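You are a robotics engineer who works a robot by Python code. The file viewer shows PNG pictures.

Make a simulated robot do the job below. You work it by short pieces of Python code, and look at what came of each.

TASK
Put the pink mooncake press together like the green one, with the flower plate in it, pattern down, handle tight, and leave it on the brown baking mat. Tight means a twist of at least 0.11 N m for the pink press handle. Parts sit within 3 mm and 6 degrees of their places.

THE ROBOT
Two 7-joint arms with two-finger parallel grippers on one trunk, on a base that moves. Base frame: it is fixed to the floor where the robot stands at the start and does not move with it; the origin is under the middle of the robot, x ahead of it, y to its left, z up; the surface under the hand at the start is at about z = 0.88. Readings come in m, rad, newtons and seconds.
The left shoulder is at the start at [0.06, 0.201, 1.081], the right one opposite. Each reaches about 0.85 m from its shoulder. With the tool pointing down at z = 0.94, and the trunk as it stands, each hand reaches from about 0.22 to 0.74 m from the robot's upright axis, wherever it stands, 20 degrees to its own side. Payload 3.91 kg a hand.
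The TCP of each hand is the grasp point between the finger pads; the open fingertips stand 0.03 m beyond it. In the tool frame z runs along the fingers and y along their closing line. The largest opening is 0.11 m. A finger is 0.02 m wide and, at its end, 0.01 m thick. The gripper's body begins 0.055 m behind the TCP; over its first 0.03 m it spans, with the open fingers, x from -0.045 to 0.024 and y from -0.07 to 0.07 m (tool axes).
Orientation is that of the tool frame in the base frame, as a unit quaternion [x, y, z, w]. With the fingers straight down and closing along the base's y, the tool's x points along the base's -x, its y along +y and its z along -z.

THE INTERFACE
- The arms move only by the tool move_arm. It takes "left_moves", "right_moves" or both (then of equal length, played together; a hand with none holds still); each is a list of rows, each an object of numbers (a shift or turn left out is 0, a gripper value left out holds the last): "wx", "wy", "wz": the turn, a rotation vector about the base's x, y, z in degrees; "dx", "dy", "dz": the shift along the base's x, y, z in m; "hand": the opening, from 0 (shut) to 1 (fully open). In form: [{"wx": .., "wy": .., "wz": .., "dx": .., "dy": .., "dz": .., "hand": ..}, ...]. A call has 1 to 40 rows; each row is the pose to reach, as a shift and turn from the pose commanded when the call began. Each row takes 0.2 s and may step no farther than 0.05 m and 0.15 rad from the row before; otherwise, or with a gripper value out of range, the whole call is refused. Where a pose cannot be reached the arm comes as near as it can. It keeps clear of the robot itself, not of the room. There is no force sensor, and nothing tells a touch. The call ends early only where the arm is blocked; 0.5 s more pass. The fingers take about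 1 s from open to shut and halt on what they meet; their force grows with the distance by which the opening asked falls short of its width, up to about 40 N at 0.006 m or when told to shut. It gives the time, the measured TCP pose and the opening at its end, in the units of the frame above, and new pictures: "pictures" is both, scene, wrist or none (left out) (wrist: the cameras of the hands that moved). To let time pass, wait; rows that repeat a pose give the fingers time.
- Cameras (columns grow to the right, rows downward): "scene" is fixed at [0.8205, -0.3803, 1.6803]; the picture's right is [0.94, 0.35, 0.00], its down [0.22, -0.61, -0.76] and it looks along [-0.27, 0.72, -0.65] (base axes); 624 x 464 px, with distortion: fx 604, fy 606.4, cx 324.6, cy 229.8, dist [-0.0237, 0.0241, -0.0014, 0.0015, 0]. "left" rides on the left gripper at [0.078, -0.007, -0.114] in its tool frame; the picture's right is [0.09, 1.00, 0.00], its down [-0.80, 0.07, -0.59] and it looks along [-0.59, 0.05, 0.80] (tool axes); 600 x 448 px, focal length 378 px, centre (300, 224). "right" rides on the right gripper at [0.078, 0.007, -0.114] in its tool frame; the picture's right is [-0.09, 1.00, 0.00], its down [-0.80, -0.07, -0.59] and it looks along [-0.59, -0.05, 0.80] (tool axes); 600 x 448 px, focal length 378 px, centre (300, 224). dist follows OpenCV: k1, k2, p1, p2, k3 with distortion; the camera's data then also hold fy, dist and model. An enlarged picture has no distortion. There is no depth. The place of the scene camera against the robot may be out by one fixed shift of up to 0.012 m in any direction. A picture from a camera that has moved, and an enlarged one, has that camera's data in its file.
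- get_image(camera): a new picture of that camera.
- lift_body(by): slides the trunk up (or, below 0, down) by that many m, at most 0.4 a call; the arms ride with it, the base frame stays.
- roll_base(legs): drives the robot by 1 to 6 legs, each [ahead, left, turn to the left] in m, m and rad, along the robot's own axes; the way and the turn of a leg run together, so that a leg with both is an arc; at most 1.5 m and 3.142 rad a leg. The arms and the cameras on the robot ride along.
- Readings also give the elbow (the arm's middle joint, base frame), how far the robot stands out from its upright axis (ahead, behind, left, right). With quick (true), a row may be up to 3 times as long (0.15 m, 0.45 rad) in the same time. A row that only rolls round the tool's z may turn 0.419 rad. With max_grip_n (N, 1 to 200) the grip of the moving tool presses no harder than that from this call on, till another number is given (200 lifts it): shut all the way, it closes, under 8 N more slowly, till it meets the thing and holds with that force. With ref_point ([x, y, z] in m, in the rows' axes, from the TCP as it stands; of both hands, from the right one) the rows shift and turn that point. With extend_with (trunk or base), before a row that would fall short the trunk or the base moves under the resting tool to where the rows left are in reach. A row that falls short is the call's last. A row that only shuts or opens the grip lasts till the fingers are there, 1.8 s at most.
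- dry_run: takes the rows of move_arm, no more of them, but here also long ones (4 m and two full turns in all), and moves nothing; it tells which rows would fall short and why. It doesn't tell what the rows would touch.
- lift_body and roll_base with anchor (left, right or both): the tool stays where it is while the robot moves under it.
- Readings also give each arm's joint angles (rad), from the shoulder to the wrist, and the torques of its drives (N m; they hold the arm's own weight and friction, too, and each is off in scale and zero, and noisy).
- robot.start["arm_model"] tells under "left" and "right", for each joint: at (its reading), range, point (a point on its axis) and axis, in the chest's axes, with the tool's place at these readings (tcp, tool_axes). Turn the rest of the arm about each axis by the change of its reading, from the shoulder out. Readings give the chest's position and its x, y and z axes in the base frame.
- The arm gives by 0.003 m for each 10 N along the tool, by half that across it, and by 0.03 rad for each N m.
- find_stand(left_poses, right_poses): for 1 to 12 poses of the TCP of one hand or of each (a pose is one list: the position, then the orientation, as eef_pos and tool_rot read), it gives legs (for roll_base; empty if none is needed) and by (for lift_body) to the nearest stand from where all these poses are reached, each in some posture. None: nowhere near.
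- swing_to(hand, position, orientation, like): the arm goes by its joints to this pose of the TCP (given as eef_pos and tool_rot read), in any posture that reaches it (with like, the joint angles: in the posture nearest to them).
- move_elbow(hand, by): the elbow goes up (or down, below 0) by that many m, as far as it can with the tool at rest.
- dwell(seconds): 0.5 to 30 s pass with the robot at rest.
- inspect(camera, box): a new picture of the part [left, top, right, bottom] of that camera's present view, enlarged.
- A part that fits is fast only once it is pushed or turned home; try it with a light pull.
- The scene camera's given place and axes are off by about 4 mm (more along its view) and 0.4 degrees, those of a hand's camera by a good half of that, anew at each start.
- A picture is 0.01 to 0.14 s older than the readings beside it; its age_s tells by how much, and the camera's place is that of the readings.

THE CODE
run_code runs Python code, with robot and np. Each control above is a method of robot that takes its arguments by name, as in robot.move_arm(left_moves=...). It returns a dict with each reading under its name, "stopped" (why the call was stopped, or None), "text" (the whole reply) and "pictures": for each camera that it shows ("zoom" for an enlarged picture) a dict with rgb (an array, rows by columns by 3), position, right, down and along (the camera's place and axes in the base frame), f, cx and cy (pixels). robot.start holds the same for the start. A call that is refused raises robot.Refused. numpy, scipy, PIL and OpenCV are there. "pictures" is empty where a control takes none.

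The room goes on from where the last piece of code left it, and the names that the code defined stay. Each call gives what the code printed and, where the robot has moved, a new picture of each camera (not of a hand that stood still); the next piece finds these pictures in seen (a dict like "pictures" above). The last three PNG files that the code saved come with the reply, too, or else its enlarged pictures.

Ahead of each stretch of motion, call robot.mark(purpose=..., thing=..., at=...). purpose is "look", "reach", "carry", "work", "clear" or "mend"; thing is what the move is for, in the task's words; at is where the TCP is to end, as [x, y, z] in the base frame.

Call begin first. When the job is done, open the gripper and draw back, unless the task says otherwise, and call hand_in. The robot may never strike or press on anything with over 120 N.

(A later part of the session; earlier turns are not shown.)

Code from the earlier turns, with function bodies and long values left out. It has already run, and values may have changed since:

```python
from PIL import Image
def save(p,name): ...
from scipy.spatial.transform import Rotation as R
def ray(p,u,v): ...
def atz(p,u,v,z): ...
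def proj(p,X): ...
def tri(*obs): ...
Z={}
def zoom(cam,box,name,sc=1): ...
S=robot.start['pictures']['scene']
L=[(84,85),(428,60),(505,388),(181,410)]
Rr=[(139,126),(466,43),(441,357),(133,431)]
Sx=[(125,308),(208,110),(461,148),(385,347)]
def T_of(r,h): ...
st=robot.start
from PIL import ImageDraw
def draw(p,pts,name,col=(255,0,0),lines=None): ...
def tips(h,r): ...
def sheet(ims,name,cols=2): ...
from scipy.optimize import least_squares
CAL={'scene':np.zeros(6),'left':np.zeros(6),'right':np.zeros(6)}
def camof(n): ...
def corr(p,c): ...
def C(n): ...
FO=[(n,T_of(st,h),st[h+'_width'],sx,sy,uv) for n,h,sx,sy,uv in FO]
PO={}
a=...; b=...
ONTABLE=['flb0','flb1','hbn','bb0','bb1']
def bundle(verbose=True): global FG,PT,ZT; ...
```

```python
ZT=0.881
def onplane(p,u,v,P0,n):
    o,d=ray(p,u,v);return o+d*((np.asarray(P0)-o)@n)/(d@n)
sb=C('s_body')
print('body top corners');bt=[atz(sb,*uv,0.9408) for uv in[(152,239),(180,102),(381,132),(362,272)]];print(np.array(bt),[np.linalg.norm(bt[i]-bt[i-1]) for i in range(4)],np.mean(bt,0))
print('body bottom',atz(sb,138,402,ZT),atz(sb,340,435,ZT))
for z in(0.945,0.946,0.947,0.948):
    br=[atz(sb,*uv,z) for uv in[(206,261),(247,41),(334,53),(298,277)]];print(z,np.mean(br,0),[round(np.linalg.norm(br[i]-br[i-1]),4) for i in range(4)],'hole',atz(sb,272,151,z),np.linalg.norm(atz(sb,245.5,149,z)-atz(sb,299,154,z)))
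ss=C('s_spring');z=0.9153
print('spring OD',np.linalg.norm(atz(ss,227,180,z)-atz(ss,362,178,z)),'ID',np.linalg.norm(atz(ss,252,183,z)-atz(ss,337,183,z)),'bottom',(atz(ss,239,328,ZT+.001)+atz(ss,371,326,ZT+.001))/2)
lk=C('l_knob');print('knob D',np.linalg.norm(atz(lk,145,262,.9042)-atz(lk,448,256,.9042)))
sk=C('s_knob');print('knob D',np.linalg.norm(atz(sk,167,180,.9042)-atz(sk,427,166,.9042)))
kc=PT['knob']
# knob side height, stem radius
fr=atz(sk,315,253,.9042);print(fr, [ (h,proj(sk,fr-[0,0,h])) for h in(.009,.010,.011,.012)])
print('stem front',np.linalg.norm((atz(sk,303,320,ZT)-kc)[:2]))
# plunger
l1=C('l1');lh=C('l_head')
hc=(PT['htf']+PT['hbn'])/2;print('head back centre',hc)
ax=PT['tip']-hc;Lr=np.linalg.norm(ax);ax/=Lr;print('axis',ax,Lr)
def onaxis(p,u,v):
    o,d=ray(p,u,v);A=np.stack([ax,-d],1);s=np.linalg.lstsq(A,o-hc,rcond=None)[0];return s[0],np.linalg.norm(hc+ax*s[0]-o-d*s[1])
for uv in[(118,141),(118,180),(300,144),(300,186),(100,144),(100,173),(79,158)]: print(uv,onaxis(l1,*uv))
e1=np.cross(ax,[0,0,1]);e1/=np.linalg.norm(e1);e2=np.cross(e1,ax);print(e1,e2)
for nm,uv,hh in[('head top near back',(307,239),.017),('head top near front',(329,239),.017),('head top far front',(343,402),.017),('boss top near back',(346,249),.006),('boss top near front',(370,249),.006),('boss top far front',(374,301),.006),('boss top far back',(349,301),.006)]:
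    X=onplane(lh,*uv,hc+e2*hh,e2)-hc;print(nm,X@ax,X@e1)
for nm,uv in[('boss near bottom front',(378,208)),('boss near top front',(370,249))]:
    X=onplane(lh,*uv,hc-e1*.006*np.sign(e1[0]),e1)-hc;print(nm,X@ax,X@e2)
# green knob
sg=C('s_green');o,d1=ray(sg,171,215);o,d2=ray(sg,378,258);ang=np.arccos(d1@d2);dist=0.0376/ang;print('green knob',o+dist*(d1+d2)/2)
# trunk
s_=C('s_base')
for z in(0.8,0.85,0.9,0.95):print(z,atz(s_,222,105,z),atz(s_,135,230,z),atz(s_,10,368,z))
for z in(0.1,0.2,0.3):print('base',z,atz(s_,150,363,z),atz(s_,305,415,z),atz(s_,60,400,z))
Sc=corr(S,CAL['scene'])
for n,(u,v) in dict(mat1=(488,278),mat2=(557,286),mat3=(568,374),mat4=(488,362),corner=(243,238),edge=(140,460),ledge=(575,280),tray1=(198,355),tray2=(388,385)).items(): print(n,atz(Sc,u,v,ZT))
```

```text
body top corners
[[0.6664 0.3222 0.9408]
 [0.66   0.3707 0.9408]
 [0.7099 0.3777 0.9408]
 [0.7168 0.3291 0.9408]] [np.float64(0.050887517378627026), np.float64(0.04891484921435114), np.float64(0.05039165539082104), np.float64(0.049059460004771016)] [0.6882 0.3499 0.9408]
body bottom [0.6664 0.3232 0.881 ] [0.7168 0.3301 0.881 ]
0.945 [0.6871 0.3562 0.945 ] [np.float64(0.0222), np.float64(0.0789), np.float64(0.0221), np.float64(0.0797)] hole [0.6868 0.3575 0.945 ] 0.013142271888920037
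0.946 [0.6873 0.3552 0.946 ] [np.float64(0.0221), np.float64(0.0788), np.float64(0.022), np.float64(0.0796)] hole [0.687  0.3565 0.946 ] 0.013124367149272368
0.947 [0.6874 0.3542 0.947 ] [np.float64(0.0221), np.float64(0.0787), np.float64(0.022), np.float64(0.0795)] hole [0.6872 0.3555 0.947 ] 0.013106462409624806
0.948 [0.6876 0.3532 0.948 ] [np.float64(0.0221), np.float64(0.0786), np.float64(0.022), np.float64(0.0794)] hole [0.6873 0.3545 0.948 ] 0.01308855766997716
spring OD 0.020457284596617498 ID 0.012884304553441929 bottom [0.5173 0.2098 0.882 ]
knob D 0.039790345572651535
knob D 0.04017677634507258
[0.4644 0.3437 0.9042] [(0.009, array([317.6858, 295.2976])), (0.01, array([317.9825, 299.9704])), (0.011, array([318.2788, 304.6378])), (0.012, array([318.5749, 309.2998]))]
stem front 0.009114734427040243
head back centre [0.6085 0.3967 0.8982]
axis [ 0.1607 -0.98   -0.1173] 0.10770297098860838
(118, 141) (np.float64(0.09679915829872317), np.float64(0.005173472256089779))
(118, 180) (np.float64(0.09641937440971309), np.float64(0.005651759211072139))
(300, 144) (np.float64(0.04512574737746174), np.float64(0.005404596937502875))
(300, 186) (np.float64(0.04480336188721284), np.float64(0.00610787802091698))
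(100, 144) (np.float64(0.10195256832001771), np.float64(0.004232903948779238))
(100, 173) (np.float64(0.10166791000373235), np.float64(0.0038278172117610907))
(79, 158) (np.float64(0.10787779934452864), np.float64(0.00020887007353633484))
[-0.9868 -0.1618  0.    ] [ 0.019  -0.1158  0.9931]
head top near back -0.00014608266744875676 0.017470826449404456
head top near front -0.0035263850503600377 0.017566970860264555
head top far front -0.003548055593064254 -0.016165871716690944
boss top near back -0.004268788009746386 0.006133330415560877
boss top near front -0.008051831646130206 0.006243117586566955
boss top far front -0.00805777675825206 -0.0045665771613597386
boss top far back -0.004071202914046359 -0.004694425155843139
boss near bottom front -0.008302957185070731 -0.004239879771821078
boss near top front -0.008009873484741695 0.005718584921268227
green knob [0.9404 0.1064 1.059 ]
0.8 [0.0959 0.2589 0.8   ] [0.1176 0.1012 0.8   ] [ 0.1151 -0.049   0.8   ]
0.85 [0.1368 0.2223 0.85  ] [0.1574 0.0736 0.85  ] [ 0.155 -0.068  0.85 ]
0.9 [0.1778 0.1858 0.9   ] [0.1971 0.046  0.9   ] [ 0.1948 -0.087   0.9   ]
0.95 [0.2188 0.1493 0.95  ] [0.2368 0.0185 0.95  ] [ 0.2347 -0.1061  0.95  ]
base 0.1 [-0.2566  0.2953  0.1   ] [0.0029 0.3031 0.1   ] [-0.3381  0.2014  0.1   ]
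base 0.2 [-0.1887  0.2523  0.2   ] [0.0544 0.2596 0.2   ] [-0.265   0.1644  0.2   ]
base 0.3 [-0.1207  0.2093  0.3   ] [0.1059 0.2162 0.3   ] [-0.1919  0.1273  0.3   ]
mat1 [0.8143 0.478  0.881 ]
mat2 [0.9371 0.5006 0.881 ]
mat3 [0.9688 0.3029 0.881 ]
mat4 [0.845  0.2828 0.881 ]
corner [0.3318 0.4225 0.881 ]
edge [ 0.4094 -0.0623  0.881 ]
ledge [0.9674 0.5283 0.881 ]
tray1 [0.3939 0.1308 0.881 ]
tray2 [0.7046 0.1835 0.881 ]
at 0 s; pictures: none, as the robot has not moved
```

```python
AM=robot.start['arm_model']
def fk(h,q,pts=False):
    m=AM[h];Rm=np.eye(3);t=np.zeros(3);P=[];A=[]
    for i in range(7):
        p=np.array(m['point'][i]);a=np.array(m['axis'][i]);a=a/np.linalg.norm(a)
        P.append(Rm@p+t);A.append(Rm@a)
        Ri=R.from_rotvec(a*(q[i]-m['at'][i])).as_matrix();t=t+Rm@(p-Ri@p);Rm=Rm@Ri
    pos=Rm@np.array(m['tcp'])+t;M=Rm@np.array(m['tool_axes']).T
    return (pos,M,np.array(P),np.array(A)) if pts else (pos,M)
def ik(h,pos,M,q0,it=200):
    q=np.array(q0,float);rg=np.array(AM[h]['range'])
    for _ in range(it):
        p,Mc,P,A=fk(h,q,True)
        e=np.r_[pos-p,0.3*R.from_matrix(M@Mc.T).as_rotvec()]
        if np.linalg.norm(e)<1e-4:break
        J=np.vstack([np.cross(A,p-P).T,0.3*A.T])
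        w=1/(1+ (np.abs(q-rg.mean(1))/(np.ptp(rg,axis=1)/2))**8*20)
        dq=w*(J.T@np.linalg.solve((J*w)@J.T+1e-4*np.eye(6),e))
        q=np.clip(q+dq*min(1,0.2/np.abs(dq).max()),rg[:,0],rg[:,1])
    return q,np.linalg.norm(e)
TH=np.radians(9.1);RT=R.from_euler('z',TH).as_matrix()
def W(X,Y,h): return RT@np.array([X,Y,0])+[0,0,ZT+h]
def TF(p): q=RT.T@np.asarray(p);q[2]-=ZT;return q
DOWN=np.array([[-1,0,0],[0,1,0],[0,0,-1.]])
def Rz(d):return R.from_euler('z',d,degrees=True).as_matrix()
def Ry(d):return R.from_euler('y',d,degrees=True).as_matrix()
def Rx(d):return R.from_euler('x',d,degrees=True).as_matrix()
def ori(yaw,tilt): # table frame: camera behind; fingers lean toward 'yaw' by tilt
    return RT@Rz(yaw)@Ry(-tilt)@DOWN
for k,v in dict(flower=PT['flc'],spring=PT['spr'],knob=PT['knob'],head=hc,tip=PT['tip'],body=[0.6882,0.3499,0.94]).items():print(k,TF(v))
seqL=[('plate',W(.458,.155,.032),ori(0,0)),('join',W(.60,.36,.14),RT@Rx(-90)@DOWN),('body',W(.735,.267,.038),ori(-90,55)),('over',W(.67,.22,.18),ori(-90,55)),('hold',W(.67,.22,.038),ori(-90,55)),('mat',W(.91,.265,.042),ori(-35,55))]
seqR=[('plunger',W(.664,.222,.03),ori(-90,-45)),('join',W(.60,.25,.16),ori(-90,-45)),('stand',W(.65,.19,.09),ori(0,45)),('spring',W(.544,.126,.044),ori(0,0)),('sprdn',W(.67,.19,.115),ori(0,0)),('knob',W(.506,.283,.042),ori(0,0)),('screw',W(.67,.19,.16),ori(0,0))]
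def evalseq(bx,by):
    for h,seq in(('left',seqL),('right',seqR)):
        q=np.array(AM[h]['at']);p0,M0=fk(h,q);c=W(bx,by,0);c[2]=1.0803
        for n,p,M in seq:
            p1=RT.T@(p-c);M1=RT.T@M;rv=R.from_matrix(M1@M0.T).as_rotvec()
            for s in np.linspace(0,1,12)[1:]: q,e=ik(h,p0+(p1-p0)*s,R.from_rotvec(rv*s).as_matrix()@M0,q)
            p0,M0=p1,M1;P=fk(h,q,True)[2]
            print(h,n,np.round(q,2),round(e,4),'elbow',np.round(TF(RT@P[3]+c),2),'wrist',np.round(TF(RT@P[5]+c),2))
evalseq(.10,.22)
r=robot.get_image(camera='scene');print([k for k in r]);
```

```text
flower [0.4578 0.1552 0.0104]
spring [0.5436 0.1264 0.0343]
knob [0.5057 0.2831 0.0232]
head [0.6636 0.2955 0.0172]
tip [0.664  0.1885 0.0046]
body [0.7349 0.2367 0.059 ]
left plate [-0.44  0.9   0.38  1.81 -0.75  0.88  1.32] 0.0 elbow [0.4  0.39 0.44] wrist [0.46 0.16 0.24]
left join [ 1.05  1.39  1.34  1.54 -0.08  1.08 -0.07] 0.0 elbow [0.33 0.71 0.16] wrist [0.6  0.56 0.14]
left body [ 0.49  1.52  1.31  0.95 -0.78  1.18 -1.31] 0.0 elbow [0.46 0.58 0.16] wrist [0.73 0.43 0.16]
left over [ 0.49  1.27  1.41  1.28 -0.75  1.11 -0.94] 0.0 elbow [0.44 0.6  0.24] wrist [0.67 0.39 0.3 ]
left hold [ 0.57  1.48  1.27  1.32 -0.85  0.96 -1.1 ] 0.0 elbow [0.44 0.6  0.17] wrist [0.67 0.39 0.16]
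left mat [ 0.18  1.49  0.97  0.63 -1.03  0.5  -0.4 ] 0.0001 elbow [0.49 0.49 0.2 ] wrist [0.77 0.36 0.16]
right plunger [-0.33  1.06 -0.39  1.34  0.98  0.99  1.05] 0.0 elbow [0.44 0.05 0.39] wrist [0.66 0.08 0.17]
right join [-0.57  0.73 -0.46  1.56  0.89  1.01  1.26] 0.0 elbow [0.35 0.04 0.48] wrist [0.6  0.11 0.3 ]
right stand [-1.1   1.   -0.88  1.86 -0.06 -0.02  0.62] 0.0 elbow [0.29 0.19 0.46] wrist [0.51 0.19 0.23]
right spring [-0.65  0.75 -0.47  1.81 -0.03  0.74  0.3 ] 0.0 elbow [0.34 0.06 0.48] wrist [0.54 0.13 0.25]
right sprdn [-0.59  0.98 -0.42  1.11  0.02  1.21  0.32] 0.0 elbow [0.39 0.1  0.43] wrist [0.67 0.19 0.32]
right knob [-0.93  0.94 -0.4   1.66  0.06  0.81  0.61] 0.0 elbow [0.32 0.15 0.46] wrist [0.51 0.28 0.25]
right screw [-0.61  0.94 -0.43  1.04  0.01  1.33  0.32] 0.0 elbow [0.38 0.1  0.44] wrist [0.67 0.19 0.36]
['stopped', 'text', 'taken', 'pictures']
at 0 s; pictures: none, as the robot has not moved
```

```python
zoom('left',[150,0,480,240],'l_floor')
zoom('right',[0,0,600,200],'r_floor')
Lc=corr(st['pictures']['left'],CAL['left']);Rc=corr(st['pictures']['right'],CAL['right'])
for uv in[(0,0),(300,0),(600,0),(0,68),(300,48),(390,95),(390,110),(600,160)]:print(uv,TF(atz(Lc,*uv,0)))
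for uv in[(0,0),(300,0),(0,135),(300,50),(480,3)]:print('r',uv,TF(atz(Rc,*uv,0)))
```

```text
(0, 0) [ 0.3667 -0.6044 -0.881 ]
(300, 0) [ 0.4295  0.3036 -0.881 ]
(600, 0) [ 0.4922  1.2103 -0.881 ]
(0, 68) [ 0.5563 -0.7103 -0.881 ]
(300, 48) [ 0.5637  0.2943 -0.881 ]
(390, 95) [ 0.7361  0.5962 -0.881 ]
(390, 110) [ 0.7895  0.6    -0.881 ]
(600, 160) [ 1.0432  1.4242 -0.881 ]
r (0, 0) [ 0.1982 -0.9537 -0.881 ]
r (300, 0) [ 0.4262 -0.0656 -0.881 ]
r (0, 135) [ 0.5699 -1.2605 -0.881 ]
r (300, 50) [ 0.5639 -0.1009 -0.881 ]
r (480, 3) [ 0.572  0.47  -0.881]
at 0 s; pictures: l_floor.png, r_floor.png
```

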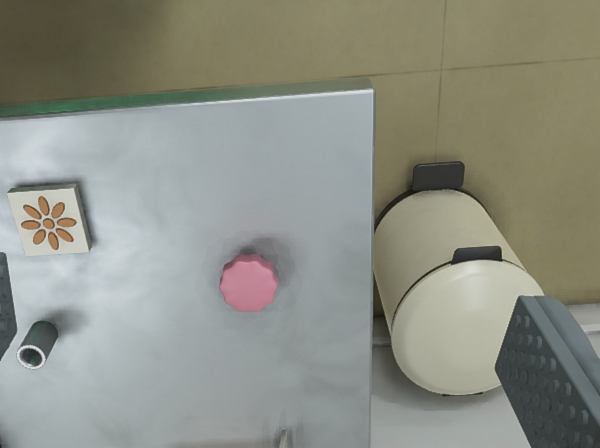

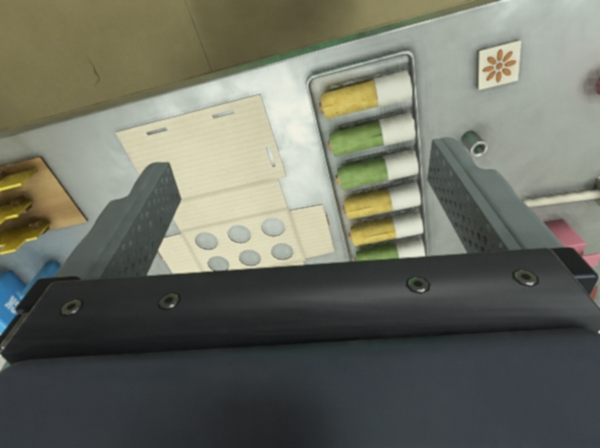

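```python
d=W(.10,.22,0)[:2];th=TH
V=np.array([[np.sin(th)/th,-(1-np.cos(th))/th],[(1-np.cos(th))/th,np.sin(th)/th]])
a,l=np.linalg.solve(V,d);print(a,l)
robot.mark(purpose='reach',thing='flower plate',at=[float(x) for x in W(.458,.155,.032)])
last=robot.roll_base(legs=[[float(a),float(l),float(th)]]);print(last['text'])
```

```text
0.08231895435231641 0.2274785884590893
time_s: 2.1
left_eef_pos: [0.3273, 0.6401, 1.2171]
left_tool_rot: [-0.075, 0.997, -0.001, -0.001]
left_width: 0.1099
left_joint angles: [0.284, -0.143, 0.131, 1.58, -0.326, 1.646, -0.188]
left_joint torques: [-1.59, -5.36, 2.39, -6.58, 0.03, 0.09, -0.03]
left_elbow: [0.029, 0.5316, 1.4004]
right_eef_pos: [0.4378, 0.2926, 1.2223]
right_tool_rot: [-0.077, 0.997, -0.001, 0.0]
right_width: 0.1101
right_joint angles: [-1.075, 0.442, -0.447, 1.33, -0.093, 1.625, 0.651]
right_joint torques: [-3.44, -7.8, 0.67, -7.04, 0.0, 0.05, 0.18]
right_elbow: [0.2181, 0.0662, 1.4121]
trunk travel left (down, up): [-0.525, 0.065]
robot x, y, heading: [0.0638, 0.2311, 0.15]
stands out: [0.43, 0.287, 0.433, 0.295]
chest position: [0.0671, 0.2342, 1.0805]
chest axes: [[0.9885, 0.1515, -0.0012], [-0.1515, 0.9885, -0.0011], [0.001, 0.0013, 1.0]]
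at 2 s; pictures: scene, right, left
```

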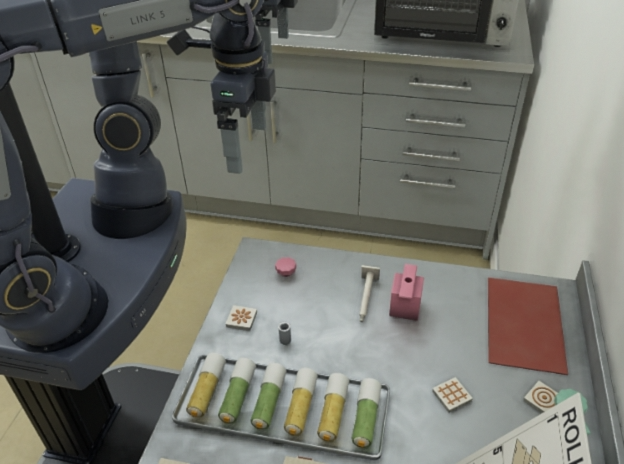

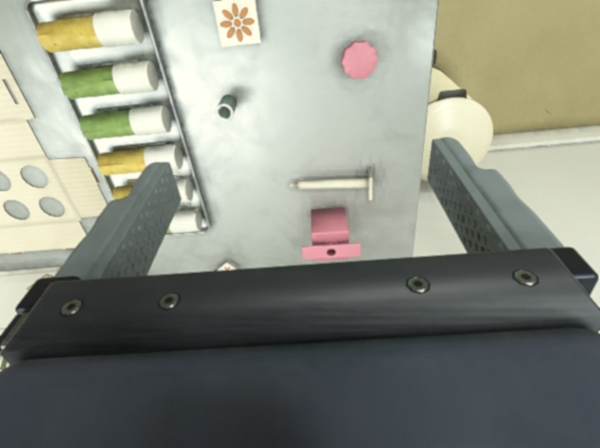

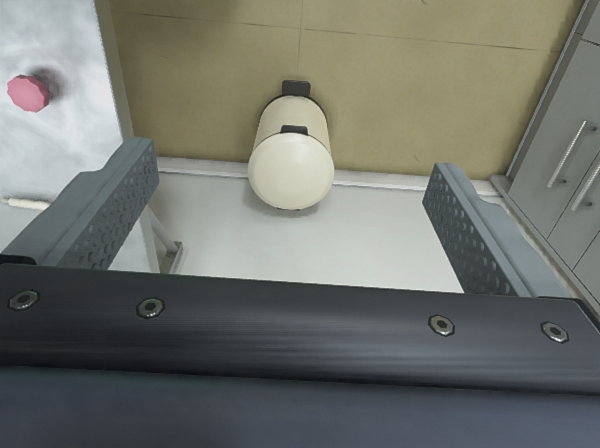

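```python
zoom('right',[280,140,390,222],'r2_pl')
zoom('right',[285,195,375,262],'r2_body')
zoom('right',[195,0,285,125],'r2_fl')
ims=[draw(C(n),list(PT.values())+[[.6882,.3499,.952]],None) for n in('r2_pl','r2_body','r2_fl')]
zoom('scene',[190,100,270,180],'s2_f');ims.append(draw(C('s2_f'),tips('right',last),None))
sheet(ims,'A.png')
```

```text
at 2 s; pictures: r2_fl.png, s2_f.png, A.png
```

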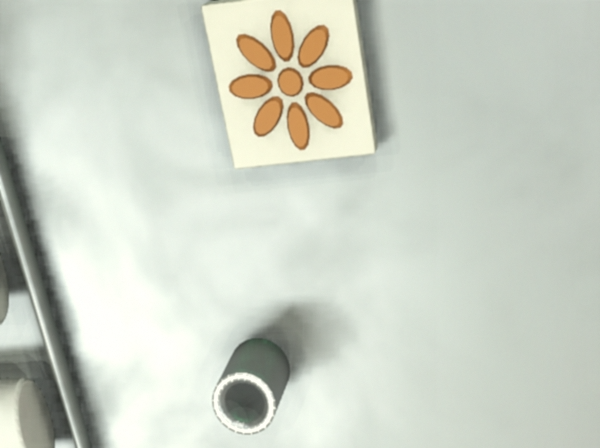

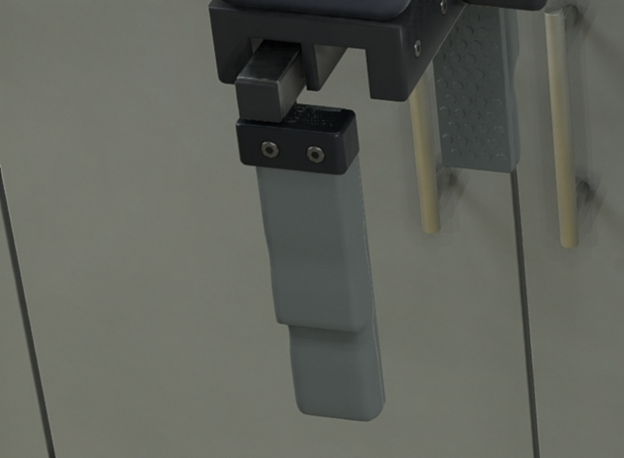

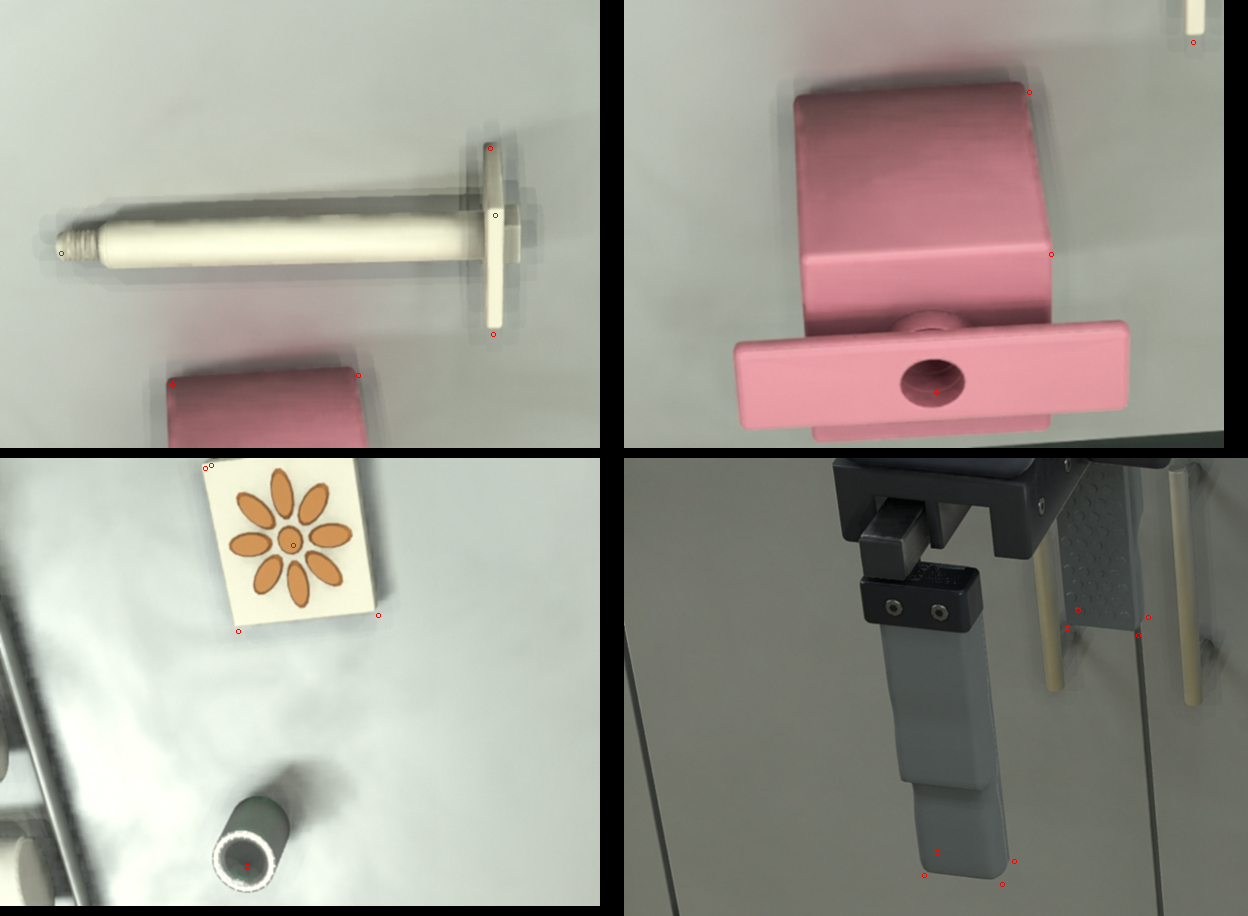

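```python
from scipy.interpolate import CubicSpline,PchipInterpolator
from scipy.spatial.transform import Slerp
def pose(h): return T_of(last,h)
def plan(h,wps,vmax=0.04,wmax=0.135,n=None,hand=None,hspan=(0,0.8),rspan=(0,1),start=None):
    """wps: list of (pos,M or None); smooth path from the present pose. returns list of (pos,M,hand)"""
    p0,M0=start if start is not None else pose(h)
    P=np.array([p0]+[w[0] for w in wps]);Ms=[M0]+[w[1] for w in wps]
    seg=np.linalg.norm(np.diff(P,axis=0),axis=1)+1e-4
    s=np.r_[0,np.cumsum(seg**0.7)];s/=s[-1]
    Pt=P@RT
    f=PchipInterpolator(s,Pt) if len(P)>2 else (lambda t:Pt[0]+np.multiply.outer(t,Pt[1]-Pt[0]))
    idx=[i for i,m in enumerate(Ms) if m is not None];ks=[s[i] for i in idx];km=[Ms[i] for i in idx]
    if ks[-1]<1: ks.append(1.0);km.append(km[-1])
    sl=Slerp(ks,R.from_matrix(np.array(km)))
    u=np.linspace(0,1,600);PP=f(u)@RT.T;RR=sl(np.clip((u-rspan[0])/(rspan[1]-rspan[0]),0,1))
    dp=np.linalg.norm(np.diff(PP,axis=0),axis=1);dr=(RR[1:]*RR[:-1].inv()).magnitude()
    c=np.r_[0,np.cumsum(np.maximum(dp/vmax,dr/wmax)+1e-9)]
    N=n or max(2,int(np.ceil(c[-1]+1.5)))
    a=min(0.5,1.5/N);t=np.arange(1,N+1)/N
    g=np.where(t<a,t*t/(2*a),np.where(t>1-a,1-a-(1-t)**2/(2*a),t-a/2))/(1-a)
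    uu=np.interp(g*c[-1],c,u);uu[-1]=1
    w0=last[h+'_width']/0.11;out=[]
    for k,x in enumerate(uu):
        hv=None if hand is None else float(np.clip(w0+(hand-w0)*np.clip((t[k]-hspan[0])/(hspan[1]-hspan[0]),0,1),0,1))
        out.append((f(np.array([x]))[0]@RT.T,sl(np.clip((x-rspan[0])/(rspan[1]-rspan[0]),0,1)).as_matrix(),hv))
    return out
def rows(h,pl,ref=None):
    p0,M0=ref if ref is not None else pose(h);o=[]
    for p,M,hv in pl:
        d=p-p0;w=np.degrees(R.from_matrix(M@M0.T).as_rotvec())
        r=dict(dx=float(d[0]),dy=float(d[1]),dz=float(d[2]),wx=float(w[0]),wy=float(w[1]),wz=float(w[2]))
        if hv is not None:r['hand']=hv
        o.append(r)
    return o
LOG=[]
def rep(h,tgt=None):
    p,M=pose(h);s=f"{h} TF {TF(p)} w {last[h+'_width']} q {last[h+'_joint angles']} tau {last[h+'_joint torques']} elbow {TF(last[h+'_elbow'])}"
    if tgt is not None: s+=f" err mm {RT.T@(p-tgt[0])*1000} deg {RT.T@np.degrees(R.from_matrix(M@tgt[1].T).as_rotvec())}"
    print(s)
def go(left=None,right=None,dry=False,**kw):
    global last
    n=max(len(x) for x in(left,right) if x);a={}
    for h,pl in(('left',left),('right',right)):
        if pl: a[h+'_moves']=rows(h,pl+[pl[-1]]*(n-len(pl)))
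    if dry: r=robot.dry_run(**a);print(n,r['text']);return r
    last=robot.move_arm(**a,**kw);LOG.append(last);print('rows',n,'stopped',last['stopped'],'t',last['time_s'])
    for h,pl in(('left',left),('right',right)):
        if pl: rep(h,pl[-1])
def mark(purpose,thing,p): robot.mark(purpose=purpose,thing=thing,at=[float(x) for x in p])
Mp=ori(-90,-45);Gp=W(.6635,.2236,.0305)
preP=Gp+RT@np.array([0,-.025,.05])
plR=plan('right',[(preP,Mp)],hand=0.33)
go(right=plR,dry=True)
```

```text
15 every row is in reach
at 2 s; pictures: scene
```

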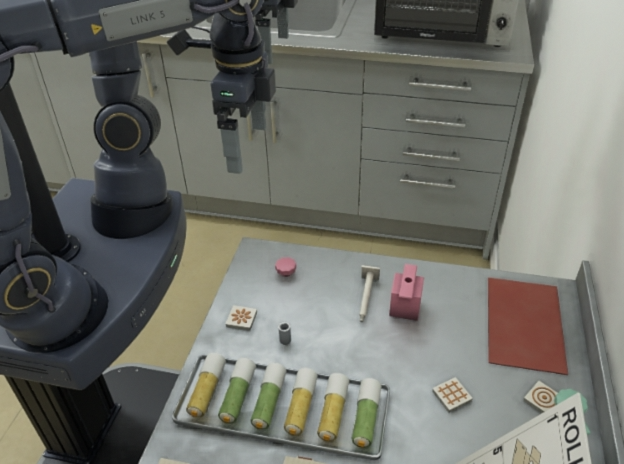

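```python
mark('reach','plunger',preP)
go(right=plR)
def zat(cam,X,half,name):
    p=corr(robot.get_image(camera=cam)['pictures'][cam],CAL[cam]);u,v=proj(p,X)
    Wd,Hd=(624,464) if cam=='scene' else (600,448)
    hv=half*0.745;u=np.clip(u,half,Wd-half);v=np.clip(v,hv,Hd-hv)
    r=robot.inspect(camera=cam,box=[int(u-half),int(v-hv),int(u+half),int(v+hv)]);Z[name]=r['pictures']['zoom'];return C(name)
def full(cam,name):
    Z[name]=robot.get_image(camera=cam)['pictures'][cam];return C(name)
p=full('right','r3');draw(p,list(PT.values())+[[.6882,.3499,.952]]+tips('right',last),'A.png')
```

```text
rows 15 stopped None t 6.1
right TF [0.661  0.1968 0.0814] w 0.0359 q [-0.347, 0.935, -0.433, 1.374, 0.923, 1.073, 1.103] tau [-6.41, -15.6, 0.68, -5.24, 0.6, 0.28, 0.22] elbow [0.4148 0.0353 0.4212] err mm [-2.4501 -1.7731  0.9   ] deg [-0.0448  0.1167  0.1626]
at 6 s; pictures: scene, right, A.png
```

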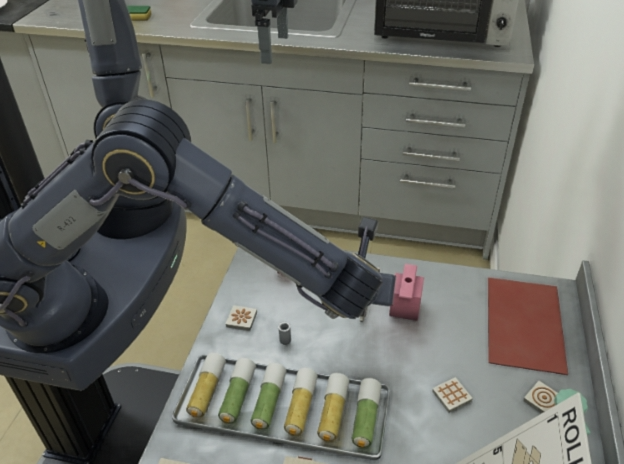

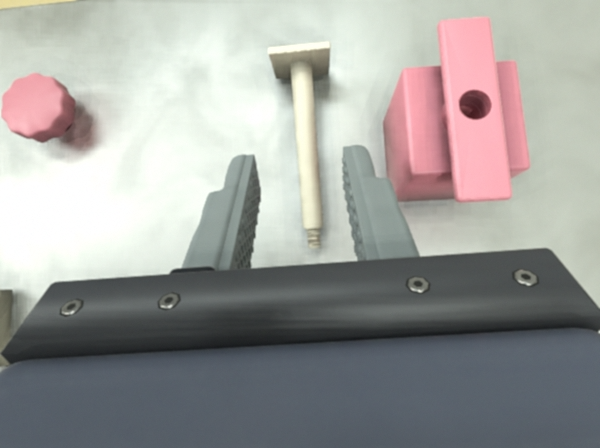

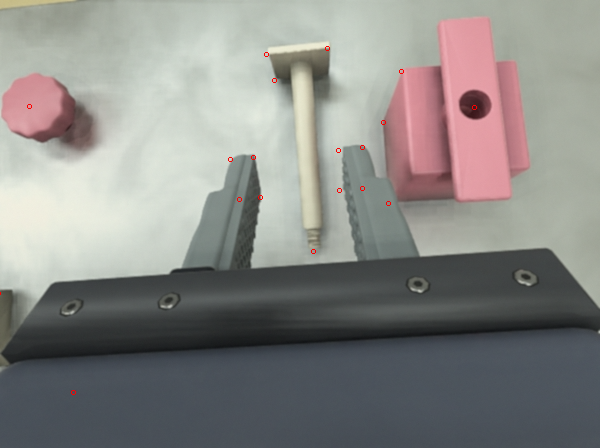

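```python
def camintool(p,t,M): return M.T@(p['position']-t), M.T@np.stack([p['right'],p['down'],p['along']],1)
for h in('left','right'):
    print(h,*camintool(st['pictures'][h],*T_of(st,h)))
print(*camintool(Z['rf1'],*T_of(st,'right')))
print(*camintool(Z['r3'],*T_of(last,'right')))
print(*camintool(seen['right'],*T_of(last,'right')))
print(last['right_eef_pos'],last['right_tool_rot'],st['right_tool_rot'],st['left_tool_rot'])
print(robot.get_image(camera='right')['text'])
zoom('right',[250,30,350,105],'r3_head');zoom('right',[270,200,360,267],'r3_tip');zoom('right',[220,130,390,230],'r3_f');zoom('right',[370,10,560,210],'r3_body')
sheet([Image.fromarray(Z[n]['rgb']) for n in('r3_head','r3_tip','r3_f','r3_body')],'A.png')
```

```text
left [ 0.0769 -0.0066 -0.1141] [[ 0.0889 -0.7998 -0.5937]
 [ 0.996   0.0731  0.0507]
 [ 0.0029 -0.5959  0.8031]]
right [ 0.0759  0.0077 -0.1151] [[-0.0876 -0.8008 -0.5925]
 [ 0.9962 -0.069  -0.0539]
 [ 0.0022 -0.5948  0.8037]]
[ 0.0759  0.0077 -0.1151] [[-0.0876 -0.8008 -0.5925]
 [ 0.9962 -0.069  -0.0539]
 [ 0.0022 -0.5948  0.8037]]
[ 0.077   0.0084 -0.1135] [[-0.0886 -0.8007 -0.5925]
 [ 0.9961 -0.0722 -0.0514]
 [-0.0016 -0.5947  0.804 ]]
[ 0.077   0.0084 -0.1135] [[-0.0886 -0.8007 -0.5925]
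 [ 0.9961 -0.0722 -0.0514]
 [-0.0016 -0.5947  0.804 ]]
[0.6216, 0.2989, 0.9624] [0.599, 0.704, 0.247, -0.292] [0.0, 1.0, 0.001, 0.0] [0.0, 1.0, 0.001, -0.001]
taken
at 6 s; pictures: r3_f.png, r3_body.png, A.png
```

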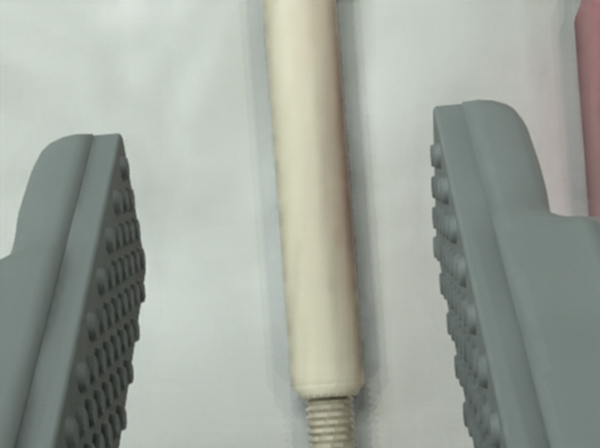

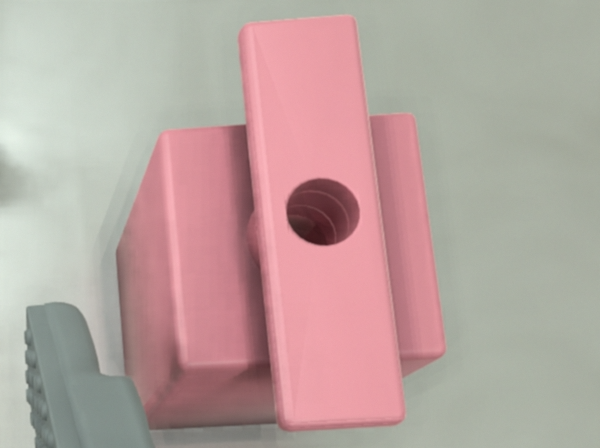

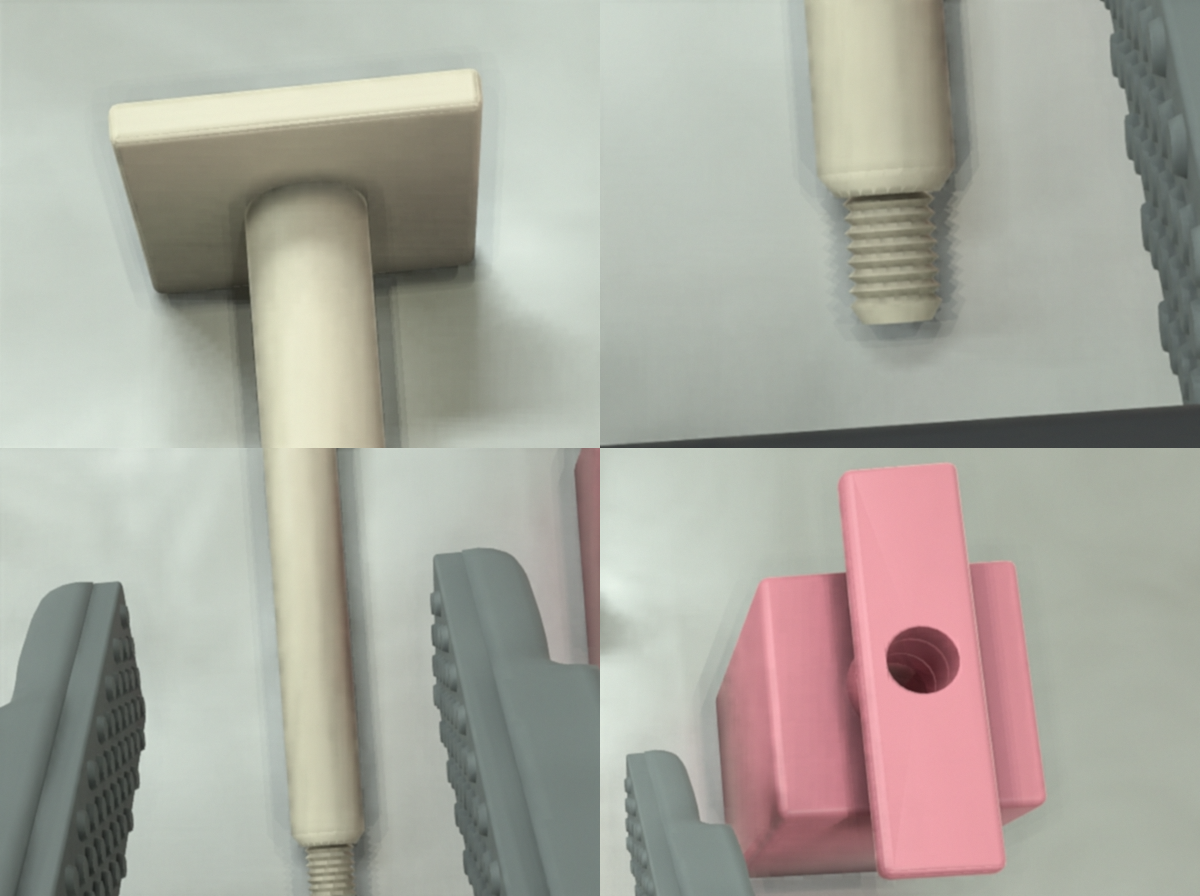

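```python
NOM={}
for h,sg_ in(('left',-1),('right',1)):
    al=np.array([-0.5925,-0.0523*sg_,0.8038]);ri=np.array([-0.0885*sg_,0.996,0.]);al/=np.linalg.norm(al);ri-=al*(ri@al);ri/=np.linalg.norm(ri)
    NOM[h]=(np.array([0.078,0.007*sg_,-0.114]),np.stack([ri,np.cross(al,ri),al],1))
def toolfromcam(p,h,k=None):
    M=np.stack([p['right'],p['down'],p['along']],1);U,_,Vt=np.linalg.svd(M);M=U@Vt
    Mt=M@NOM[h][1].T;t=p['position']-Mt@NOM[h][0]
    if k is not None: t=t+Mt@k[:3];Mt=Mt@R.from_rotvec(k[3:]).as_matrix()
    return t,Mt
for r,p,h in[(st,st['pictures']['left'],'left'),(st,st['pictures']['right'],'right'),(last,Z['r3'],'right')]:
    t,M=toolfromcam(p,h);t0,M0=T_of(r,h);print(h,(t0-t)*1000,R.from_matrix(M0@M.T).as_rotvec()*1000)
t,M=toolfromcam(Z['r2_pl'],'right');print((np.array([0.4378, 0.2926, 1.2223])-t)*1000)
FO2=[]
for n,(t,M),w,sx,sy,uv in FO:
    h='left' if abs(t[1]-.36)<.05 else 'right';FO2.append((n,toolfromcam(st['pictures'][h],h),w,sx,sy,uv))
T2=toolfromcam(Z['r2_pl'],'right');T3=toolfromcam(Z['r3'],'right')
FO2+=[('s2_f',T2,.11,1,1,(442,169)),('s2_f',T2,.11,-1,1,(511,173)),('r3_f',T3,.0359,1,-1,(122,134)),('r3_f',T3,.0359,1,1,(434,106))]
FO=FO2
for k,n,uv in[('tip','r2_pl',(56,247)),('htn','r2_pl',(487,209)),('htf','r2_pl',(487,327)),('hbn','r2_pl',(484,143)),('bb0','r2_body',(170,98)),('bb1','r2_body',(399,83)),('bt1','r2_body',(426,243)),
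 ('flc','r2_fl',(290,82)),('fl2','r2_fl',(375,153)),('fl3','r2_fl',(234,168)),('spr','r2_fl',(244,403)),('htn','r3_head',(110,140)),('htf','r3_head',(482,104)),('hbn','r3_head',(156,293)),('tip','r3_tip',(297,324)),('bt1','r3_body',(161,132)),('bb1','r3_body',(116,252))]: PO[k].append((n,uv))
PO['hole']=[('r2_body',(309,383)),('r3_body',(323,212)),('s_body',(272,151))]
zoom('right',[0,65,110,147],'r3_knob')
bundle()
```

```text
left [-1.2356 -0.1945 -0.1556] [ 2.4601  1.4729 -0.6044]
right [-2.0928 -0.4988 -1.0951] [ 2.5144 -0.1077 -0.7369]
right [-1.5612  0.1215  1.0746] [-0.1265  0.7054  1.1618]
[-0.8909  0.8102 -0.4113]
cost 20.007314040650858 {'scene': array([-0.0007,  0.    , -0.0001,  0.0002, -0.0102,  0.0036]), 'left': array([ 0.003 , -0.0015,  0.0082,  0.002 , -0.005 , -0.0039]), 'right': array([-0.0002,  0.0005, -0.003 ,  0.0003, -0.0011,  0.0013])} [0.0096 0.0008 0.0303] 0.8815476146115349
('lf1', array([-0.05, -0.1 ]))
('lf1', array([ 0.09, -0.  ]))
('lf2', array([-0.04,  0.11]))
('lf2', array([ 0.07, -0.02]))
('rf1', array([-0.01, -0.14]))
('rf1', array([ 0.04, -0.26]))
('rf2', array([0.04, 0.13]))
('rf2', array([0.02, 0.4 ]))
('sf2', array([-0.27, -0.22]))
('sf2', array([-0.13, -0.36]))
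('sf4', array([ 0.26, -0.17]))
('sf4', array([ 0.36, -0.07]))
('sf1', array([-0.33, -0.07]))
('sf3', array([-0.04,  0.15]))
('s2_f', array([-0.12, -0.07]))
('s2_f', array([-0.29,  0.8 ]))
('r3_f', array([ 0.04, -0.14]))
('r3_f', array([-0.11,  0.12]))
('fl0', 'l_flower', array([-0.06, -0.04]))
('fl0', 'r_flower', array([ 0.03, -0.01]))
('fl0', 's_flower', array([0.08, 0.  ]))
('fl1', 'l_flower', array([-0.15,  0.04]))
('fl1', 'r_flower', array([ 0.09, -0.18]))
('fl1', 's_flower', array([0.21, 0.07]))
('fl2', 'l_flower', array([0.03, 0.21]))
('fl2', 'r_flower', array([-0.21, -0.16]))
('fl2', 's_flower', array([-0.05, -0.1 ]))
('fl2', 'r2_fl', array([ 0.16, -0.03]))
('fl3', 'l_flower', array([-0.01,  0.13]))
('fl3', 'r_flower', array([-0.17, -0.06]))
('fl3', 's_flower', array([-0.12, -0.06]))
('fl3', 'r2_fl', array([0.34, 0.02]))
('flc', 'l_flower', array([-0.08,  0.04]))
('flc', 'r_flower', array([-0.16, -0.17]))
('flc', 's_flower', array([ 0.16, -0.15]))
('flc', 'r2_fl', array([0.1 , 0.01]))
('flb0', 'l_flower', array([-0.1, -0. ]))
('flb0', 'r_flower', array([-0.01, -0.06]))
('flb0', 's_flower', array([ 0.12, -0.08]))
('flb1', 'l_flower', array([-0.12,  0.11]))
('flb1', 'r_flower', array([ 0.1 , -0.07]))
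('spr', 'l_spring', array([ 0.15, -0.29]))
('spr', 's_spring', array([-0.15, -0.13]))
('spr', 'rf2', array([-0.2 ,  0.45]))
('spr', 'r2_fl', array([0.03, 0.15]))
('knob', 'l_knob', array([0.02, 0.03]))
('knob', 's_knob', array([-0.03,  0.02]))
('tip', 'l1', array([0.61, 0.11]))
('tip', 's_plunger', array([-0.05,  0.06]))
('tip', 'r2_pl', array([0.39, 0.18]))
('tip', 'r3_tip', array([-0.14,  0.8 ]))
('htn', 'l_head', array([-0.19, -0.06]))
('htn', 's_plunger', array([0.13, 0.32]))
('htn', 'r2_pl', array([0.48, 0.27]))
('htn', 'r3_head', array([-0.19, -0.02]))
('htf', 'l_head', array([0.13, 0.02]))
('htf', 's_plunger', array([0.05, 0.78]))
('htf', 'r2_pl', array([-0.01,  0.55]))
('htf', 'r3_head', array([-0.38, -0.08]))
('hbn', 'l_head', array([-0.15,  0.03]))
('hbn', 's_plunger', array([0.09, 0.17]))
('hbn', 'r2_pl', array([0.16, 0.25]))
('hbn', 'r3_head', array([-0.24, -0.09]))
('bb0', 'l1', array([ 0.14, -0.09]))
('bb0', 's_body', array([0.08, 0.28]))
('bb0', 'r2_body', array([ 0.04, -0.09]))
('bb1', 'l1', array([-0.15, -0.38]))
('bb1', 'r_body', array([-0.06, -0.19]))
('bb1', 'r2_body', array([-0.14,  0.  ]))
('bb1', 'r3_body', array([ 0.35, -0.43]))
('bt1', 's_body', array([ 0.05, -0.25]))
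('bt1', 'r_body', array([-0.23, -0.57]))
('bt1', 'r2_body', array([-0.1 ,  0.12]))
('bt1', 'r3_body', array([ 0.06, -0.08]))
('hole', 'r2_body', array([ 0.05, -0.09]))
('hole', 'r3_body', array([ 0.2 , -0.01]))
('hole', 's_body', array([-0.18,  0.03]))
fl0 [0.411  0.1993 0.8903]
fl1 [0.404  0.2423 0.8905]
fl2 [0.4469 0.2491 0.8907]
fl3 [0.4539 0.2062 0.8906]
flc [0.429  0.2241 0.8922]
flb0 [0.411  0.1993 0.8818]
flb1 [0.4042 0.2419 0.8817]
spr [0.5181 0.2095 0.9161]
knob [0.4558 0.3579 0.9045]
tip [0.6271 0.2899 0.886 ]
htn [0.5937 0.3905 0.9143]
htf [0.6264 0.3957 0.9146]
hbn [0.5932 0.3942 0.8817]
bb0 [0.668  0.321  0.8825]
bb1 [0.6612 0.3705 0.8822]
bt1 [0.6612 0.3705 0.9398]
hole [0.6889 0.3495 0.9516]
at 6 s; pictures: r3_knob.png
```

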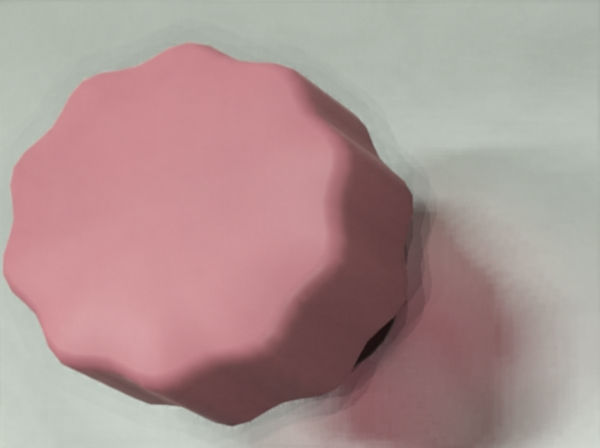

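```python
ZT=0.8815
POSE={}
def upd(h):
    POSE[h]=toolfromcam(robot.get_image(camera=h)['pictures'][h],h);return POSE[h]
def pose(h): return POSE[h]
upd('left');upd('right')
def go(left=None,right=None,dry=False,**kw):
    global last
    n=max(len(x) for x in(left,right) if x);a={}
    for h,pl in(('left',left),('right',right)):
        if pl: a[h+'_moves']=rows(h,pl+[pl[-1]]*(n-len(pl)))
    if dry: r=robot.dry_run(**a);print(n,r['text']);return r
    last=robot.move_arm(**a,**kw);LOG.append(last);print('rows',n,'stopped',last['stopped'],'t',last['time_s'])
    upd('left');upd('right')
    for h,pl in(('left',left),('right',right)):
        if pl: rep(h,pl[-1])
ph=C('r3_head');pt=C('r3_tip')
hc=(atz(ph,110,140,ZT+.0333)+atz(ph,482,104,ZT+.0333))/2;tp=atz(pt,297,324,ZT+.0045)
print(TF(hc),TF(tp),TF(pose('right')[0]))
a,b=TF(hc),TF(tp);yaw=np.degrees(np.arctan2(-(a[0]-b[0]),a[1]-b[1]));print(yaw)
Mp=ori(-90+yaw,-45);Gp=W(b[0]+(a[0]-b[0])*(.2225-b[1])/(a[1]-b[1]),.2225,.0308);print(TF(Gp))
plR=plan('right',[(Gp+RT@np.array([0,-.006,.016]),Mp),(Gp,Mp)],vmax=0.018)
mark('reach','plunger',Gp)
go(right=plR)
```

```text
[0.6648 0.2914 0.0333] [0.6652 0.1879 0.0045] [0.6626 0.1965 0.0798]
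0.21528591530097935
[0.6651 0.2225 0.0308]
rows 5 stopped None t 7.5
right TF [0.6653 0.2231 0.031 ] w 0.0359 q [-0.33, 1.047, -0.38, 1.353, 0.97, 0.984, 1.051] tau [-6.94, -16.03, 1.33, -5.45, 0.71, 0.33, 0.2] elbow [0.4395 0.0484 0.3912] err mm [0.1702 0.5764 0.2307] deg [-0.035   0.0856 -0.0665]
at 8 s; pictures: scene, right
```

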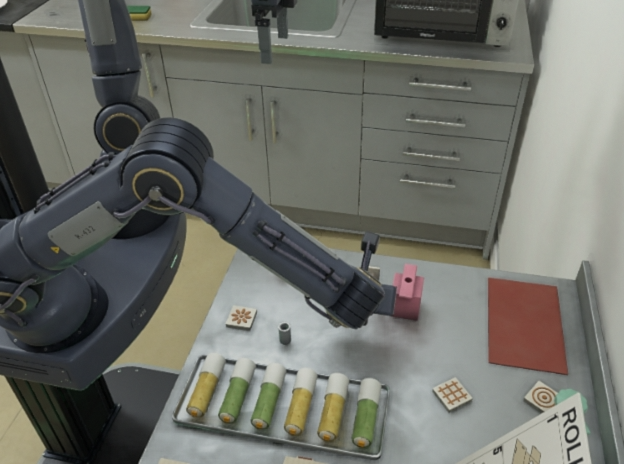

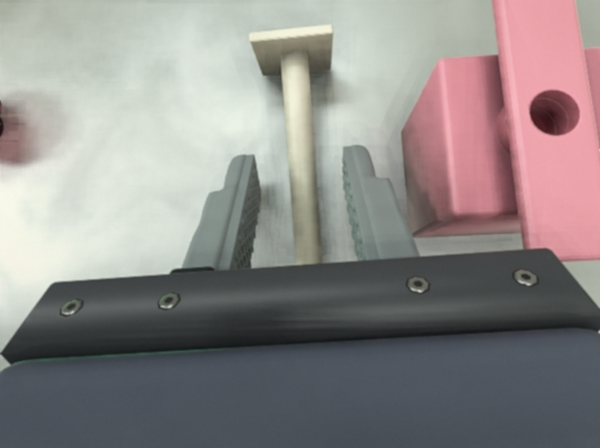

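```python
zoom('right',[235,12,345,94],'r4a');T4=pose('right')
def grip(h,v,**kw):
    global last
    last=robot.move_arm(**{h+'_moves':[dict(hand=float(v))]},**kw);LOG.append(last);print('stopped',last['stopped'],last['time_s']);upd(h);rep(h)
grip('right',0)
zoom('right',[235,12,345,94],'r4b')
sheet([Image.fromarray(Z[n]['rgb']) for n in('r4a','r4b')],'A.png')
FC=np.mean([PT['fl%d'%i] for i in range(4)],0);print(TF(FC),np.degrees(np.arctan2(*(PT['fl3']+PT['fl2']-PT['fl0']-PT['fl1'])[1::-1])))
preF=W(*TF(FC)[:2],.085)
plL=plan('left',[(W(.45,.25,.15),None),(preF,ori(0,0))],hand=0.6)
go(left=plL,dry=True)
```

```text
stopped None 8.5
right TF [0.6653 0.2235 0.0314] w 0.0105 q [-0.332, 1.047, -0.38, 1.353, 0.97, 0.984, 1.054] tau [-6.7, -16.48, 1.15, -5.24, 0.64, 0.46, 0.2] elbow [0.4395 0.0484 0.3912]
[0.459  0.1535 0.009 ] 9.030427614397922
14 every row is in reach
at 9 s; pictures: scene, right, r4a.png, r4b.png, A.png
```

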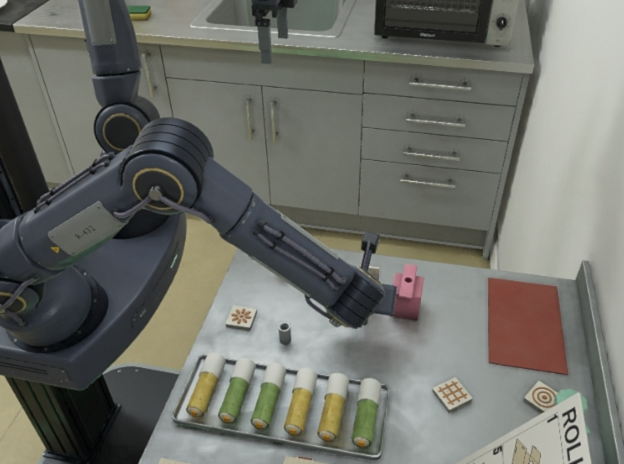

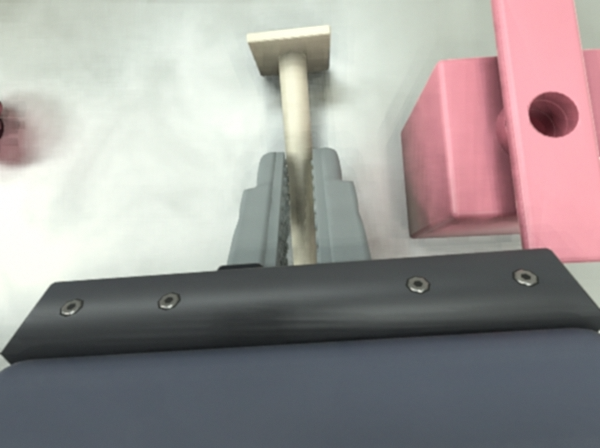

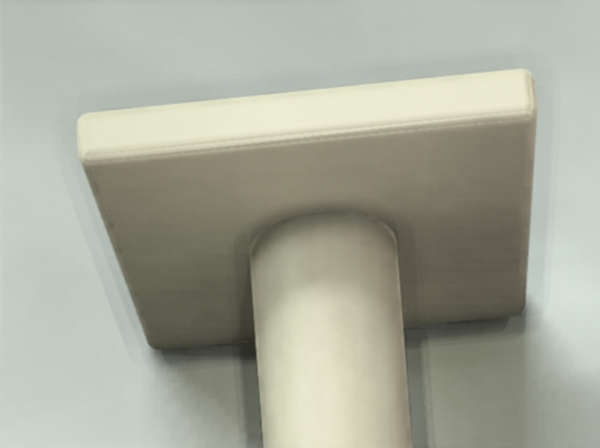

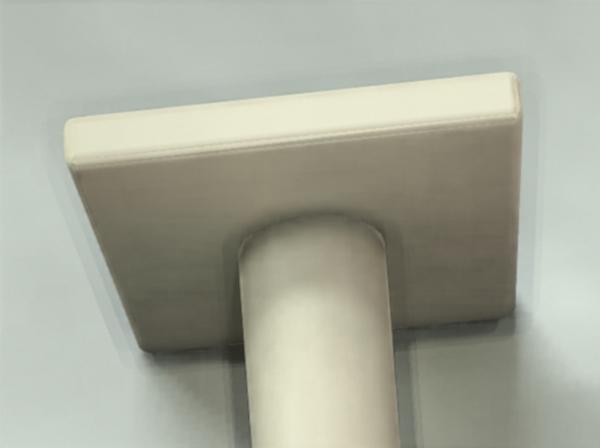

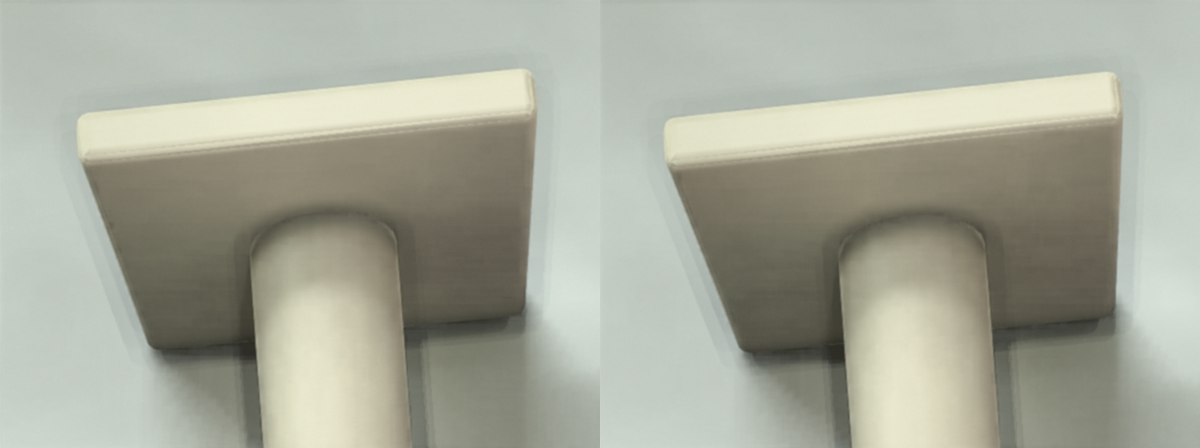

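```python
preF=W(*TF(FC)[:2],.07)
plL=plan('left',[(W(.448,.26,.125),None),(preF,ori(0,0))],hand=0.58)
mark('reach','flower plate',preF)
go(left=plL);rep('right')
p=zat('left',FC,80,'l5');draw(p,[PT[k] for k in PT if k[:2]=='fl'],'A.png')
```

```text
rows 15 stopped None t 12.5
left TF [0.4577 0.1536 0.0719] w 0.0638 q [-0.445, 0.806, 0.408, 1.808, -0.677, 0.958, 1.283] tau [-4.25, -12.8, 3.83, -3.99, 0.12, 0.12, -0.05] elbow [0.3804 0.3973 0.4543] err mm [-1.3535  0.0403  1.905 ] deg [-0.1486 -0.0166 -0.0925]
right TF [0.6654 0.2227 0.0314] w 0.0105 q [-0.332, 1.047, -0.38, 1.354, 0.97, 0.983, 1.052] tau [-6.32, -16.29, 1.1, -5.11, 0.63, 0.41, 0.17] elbow [0.4393 0.0458 0.3919]
at 13 s; pictures: scene, left, A.png
```

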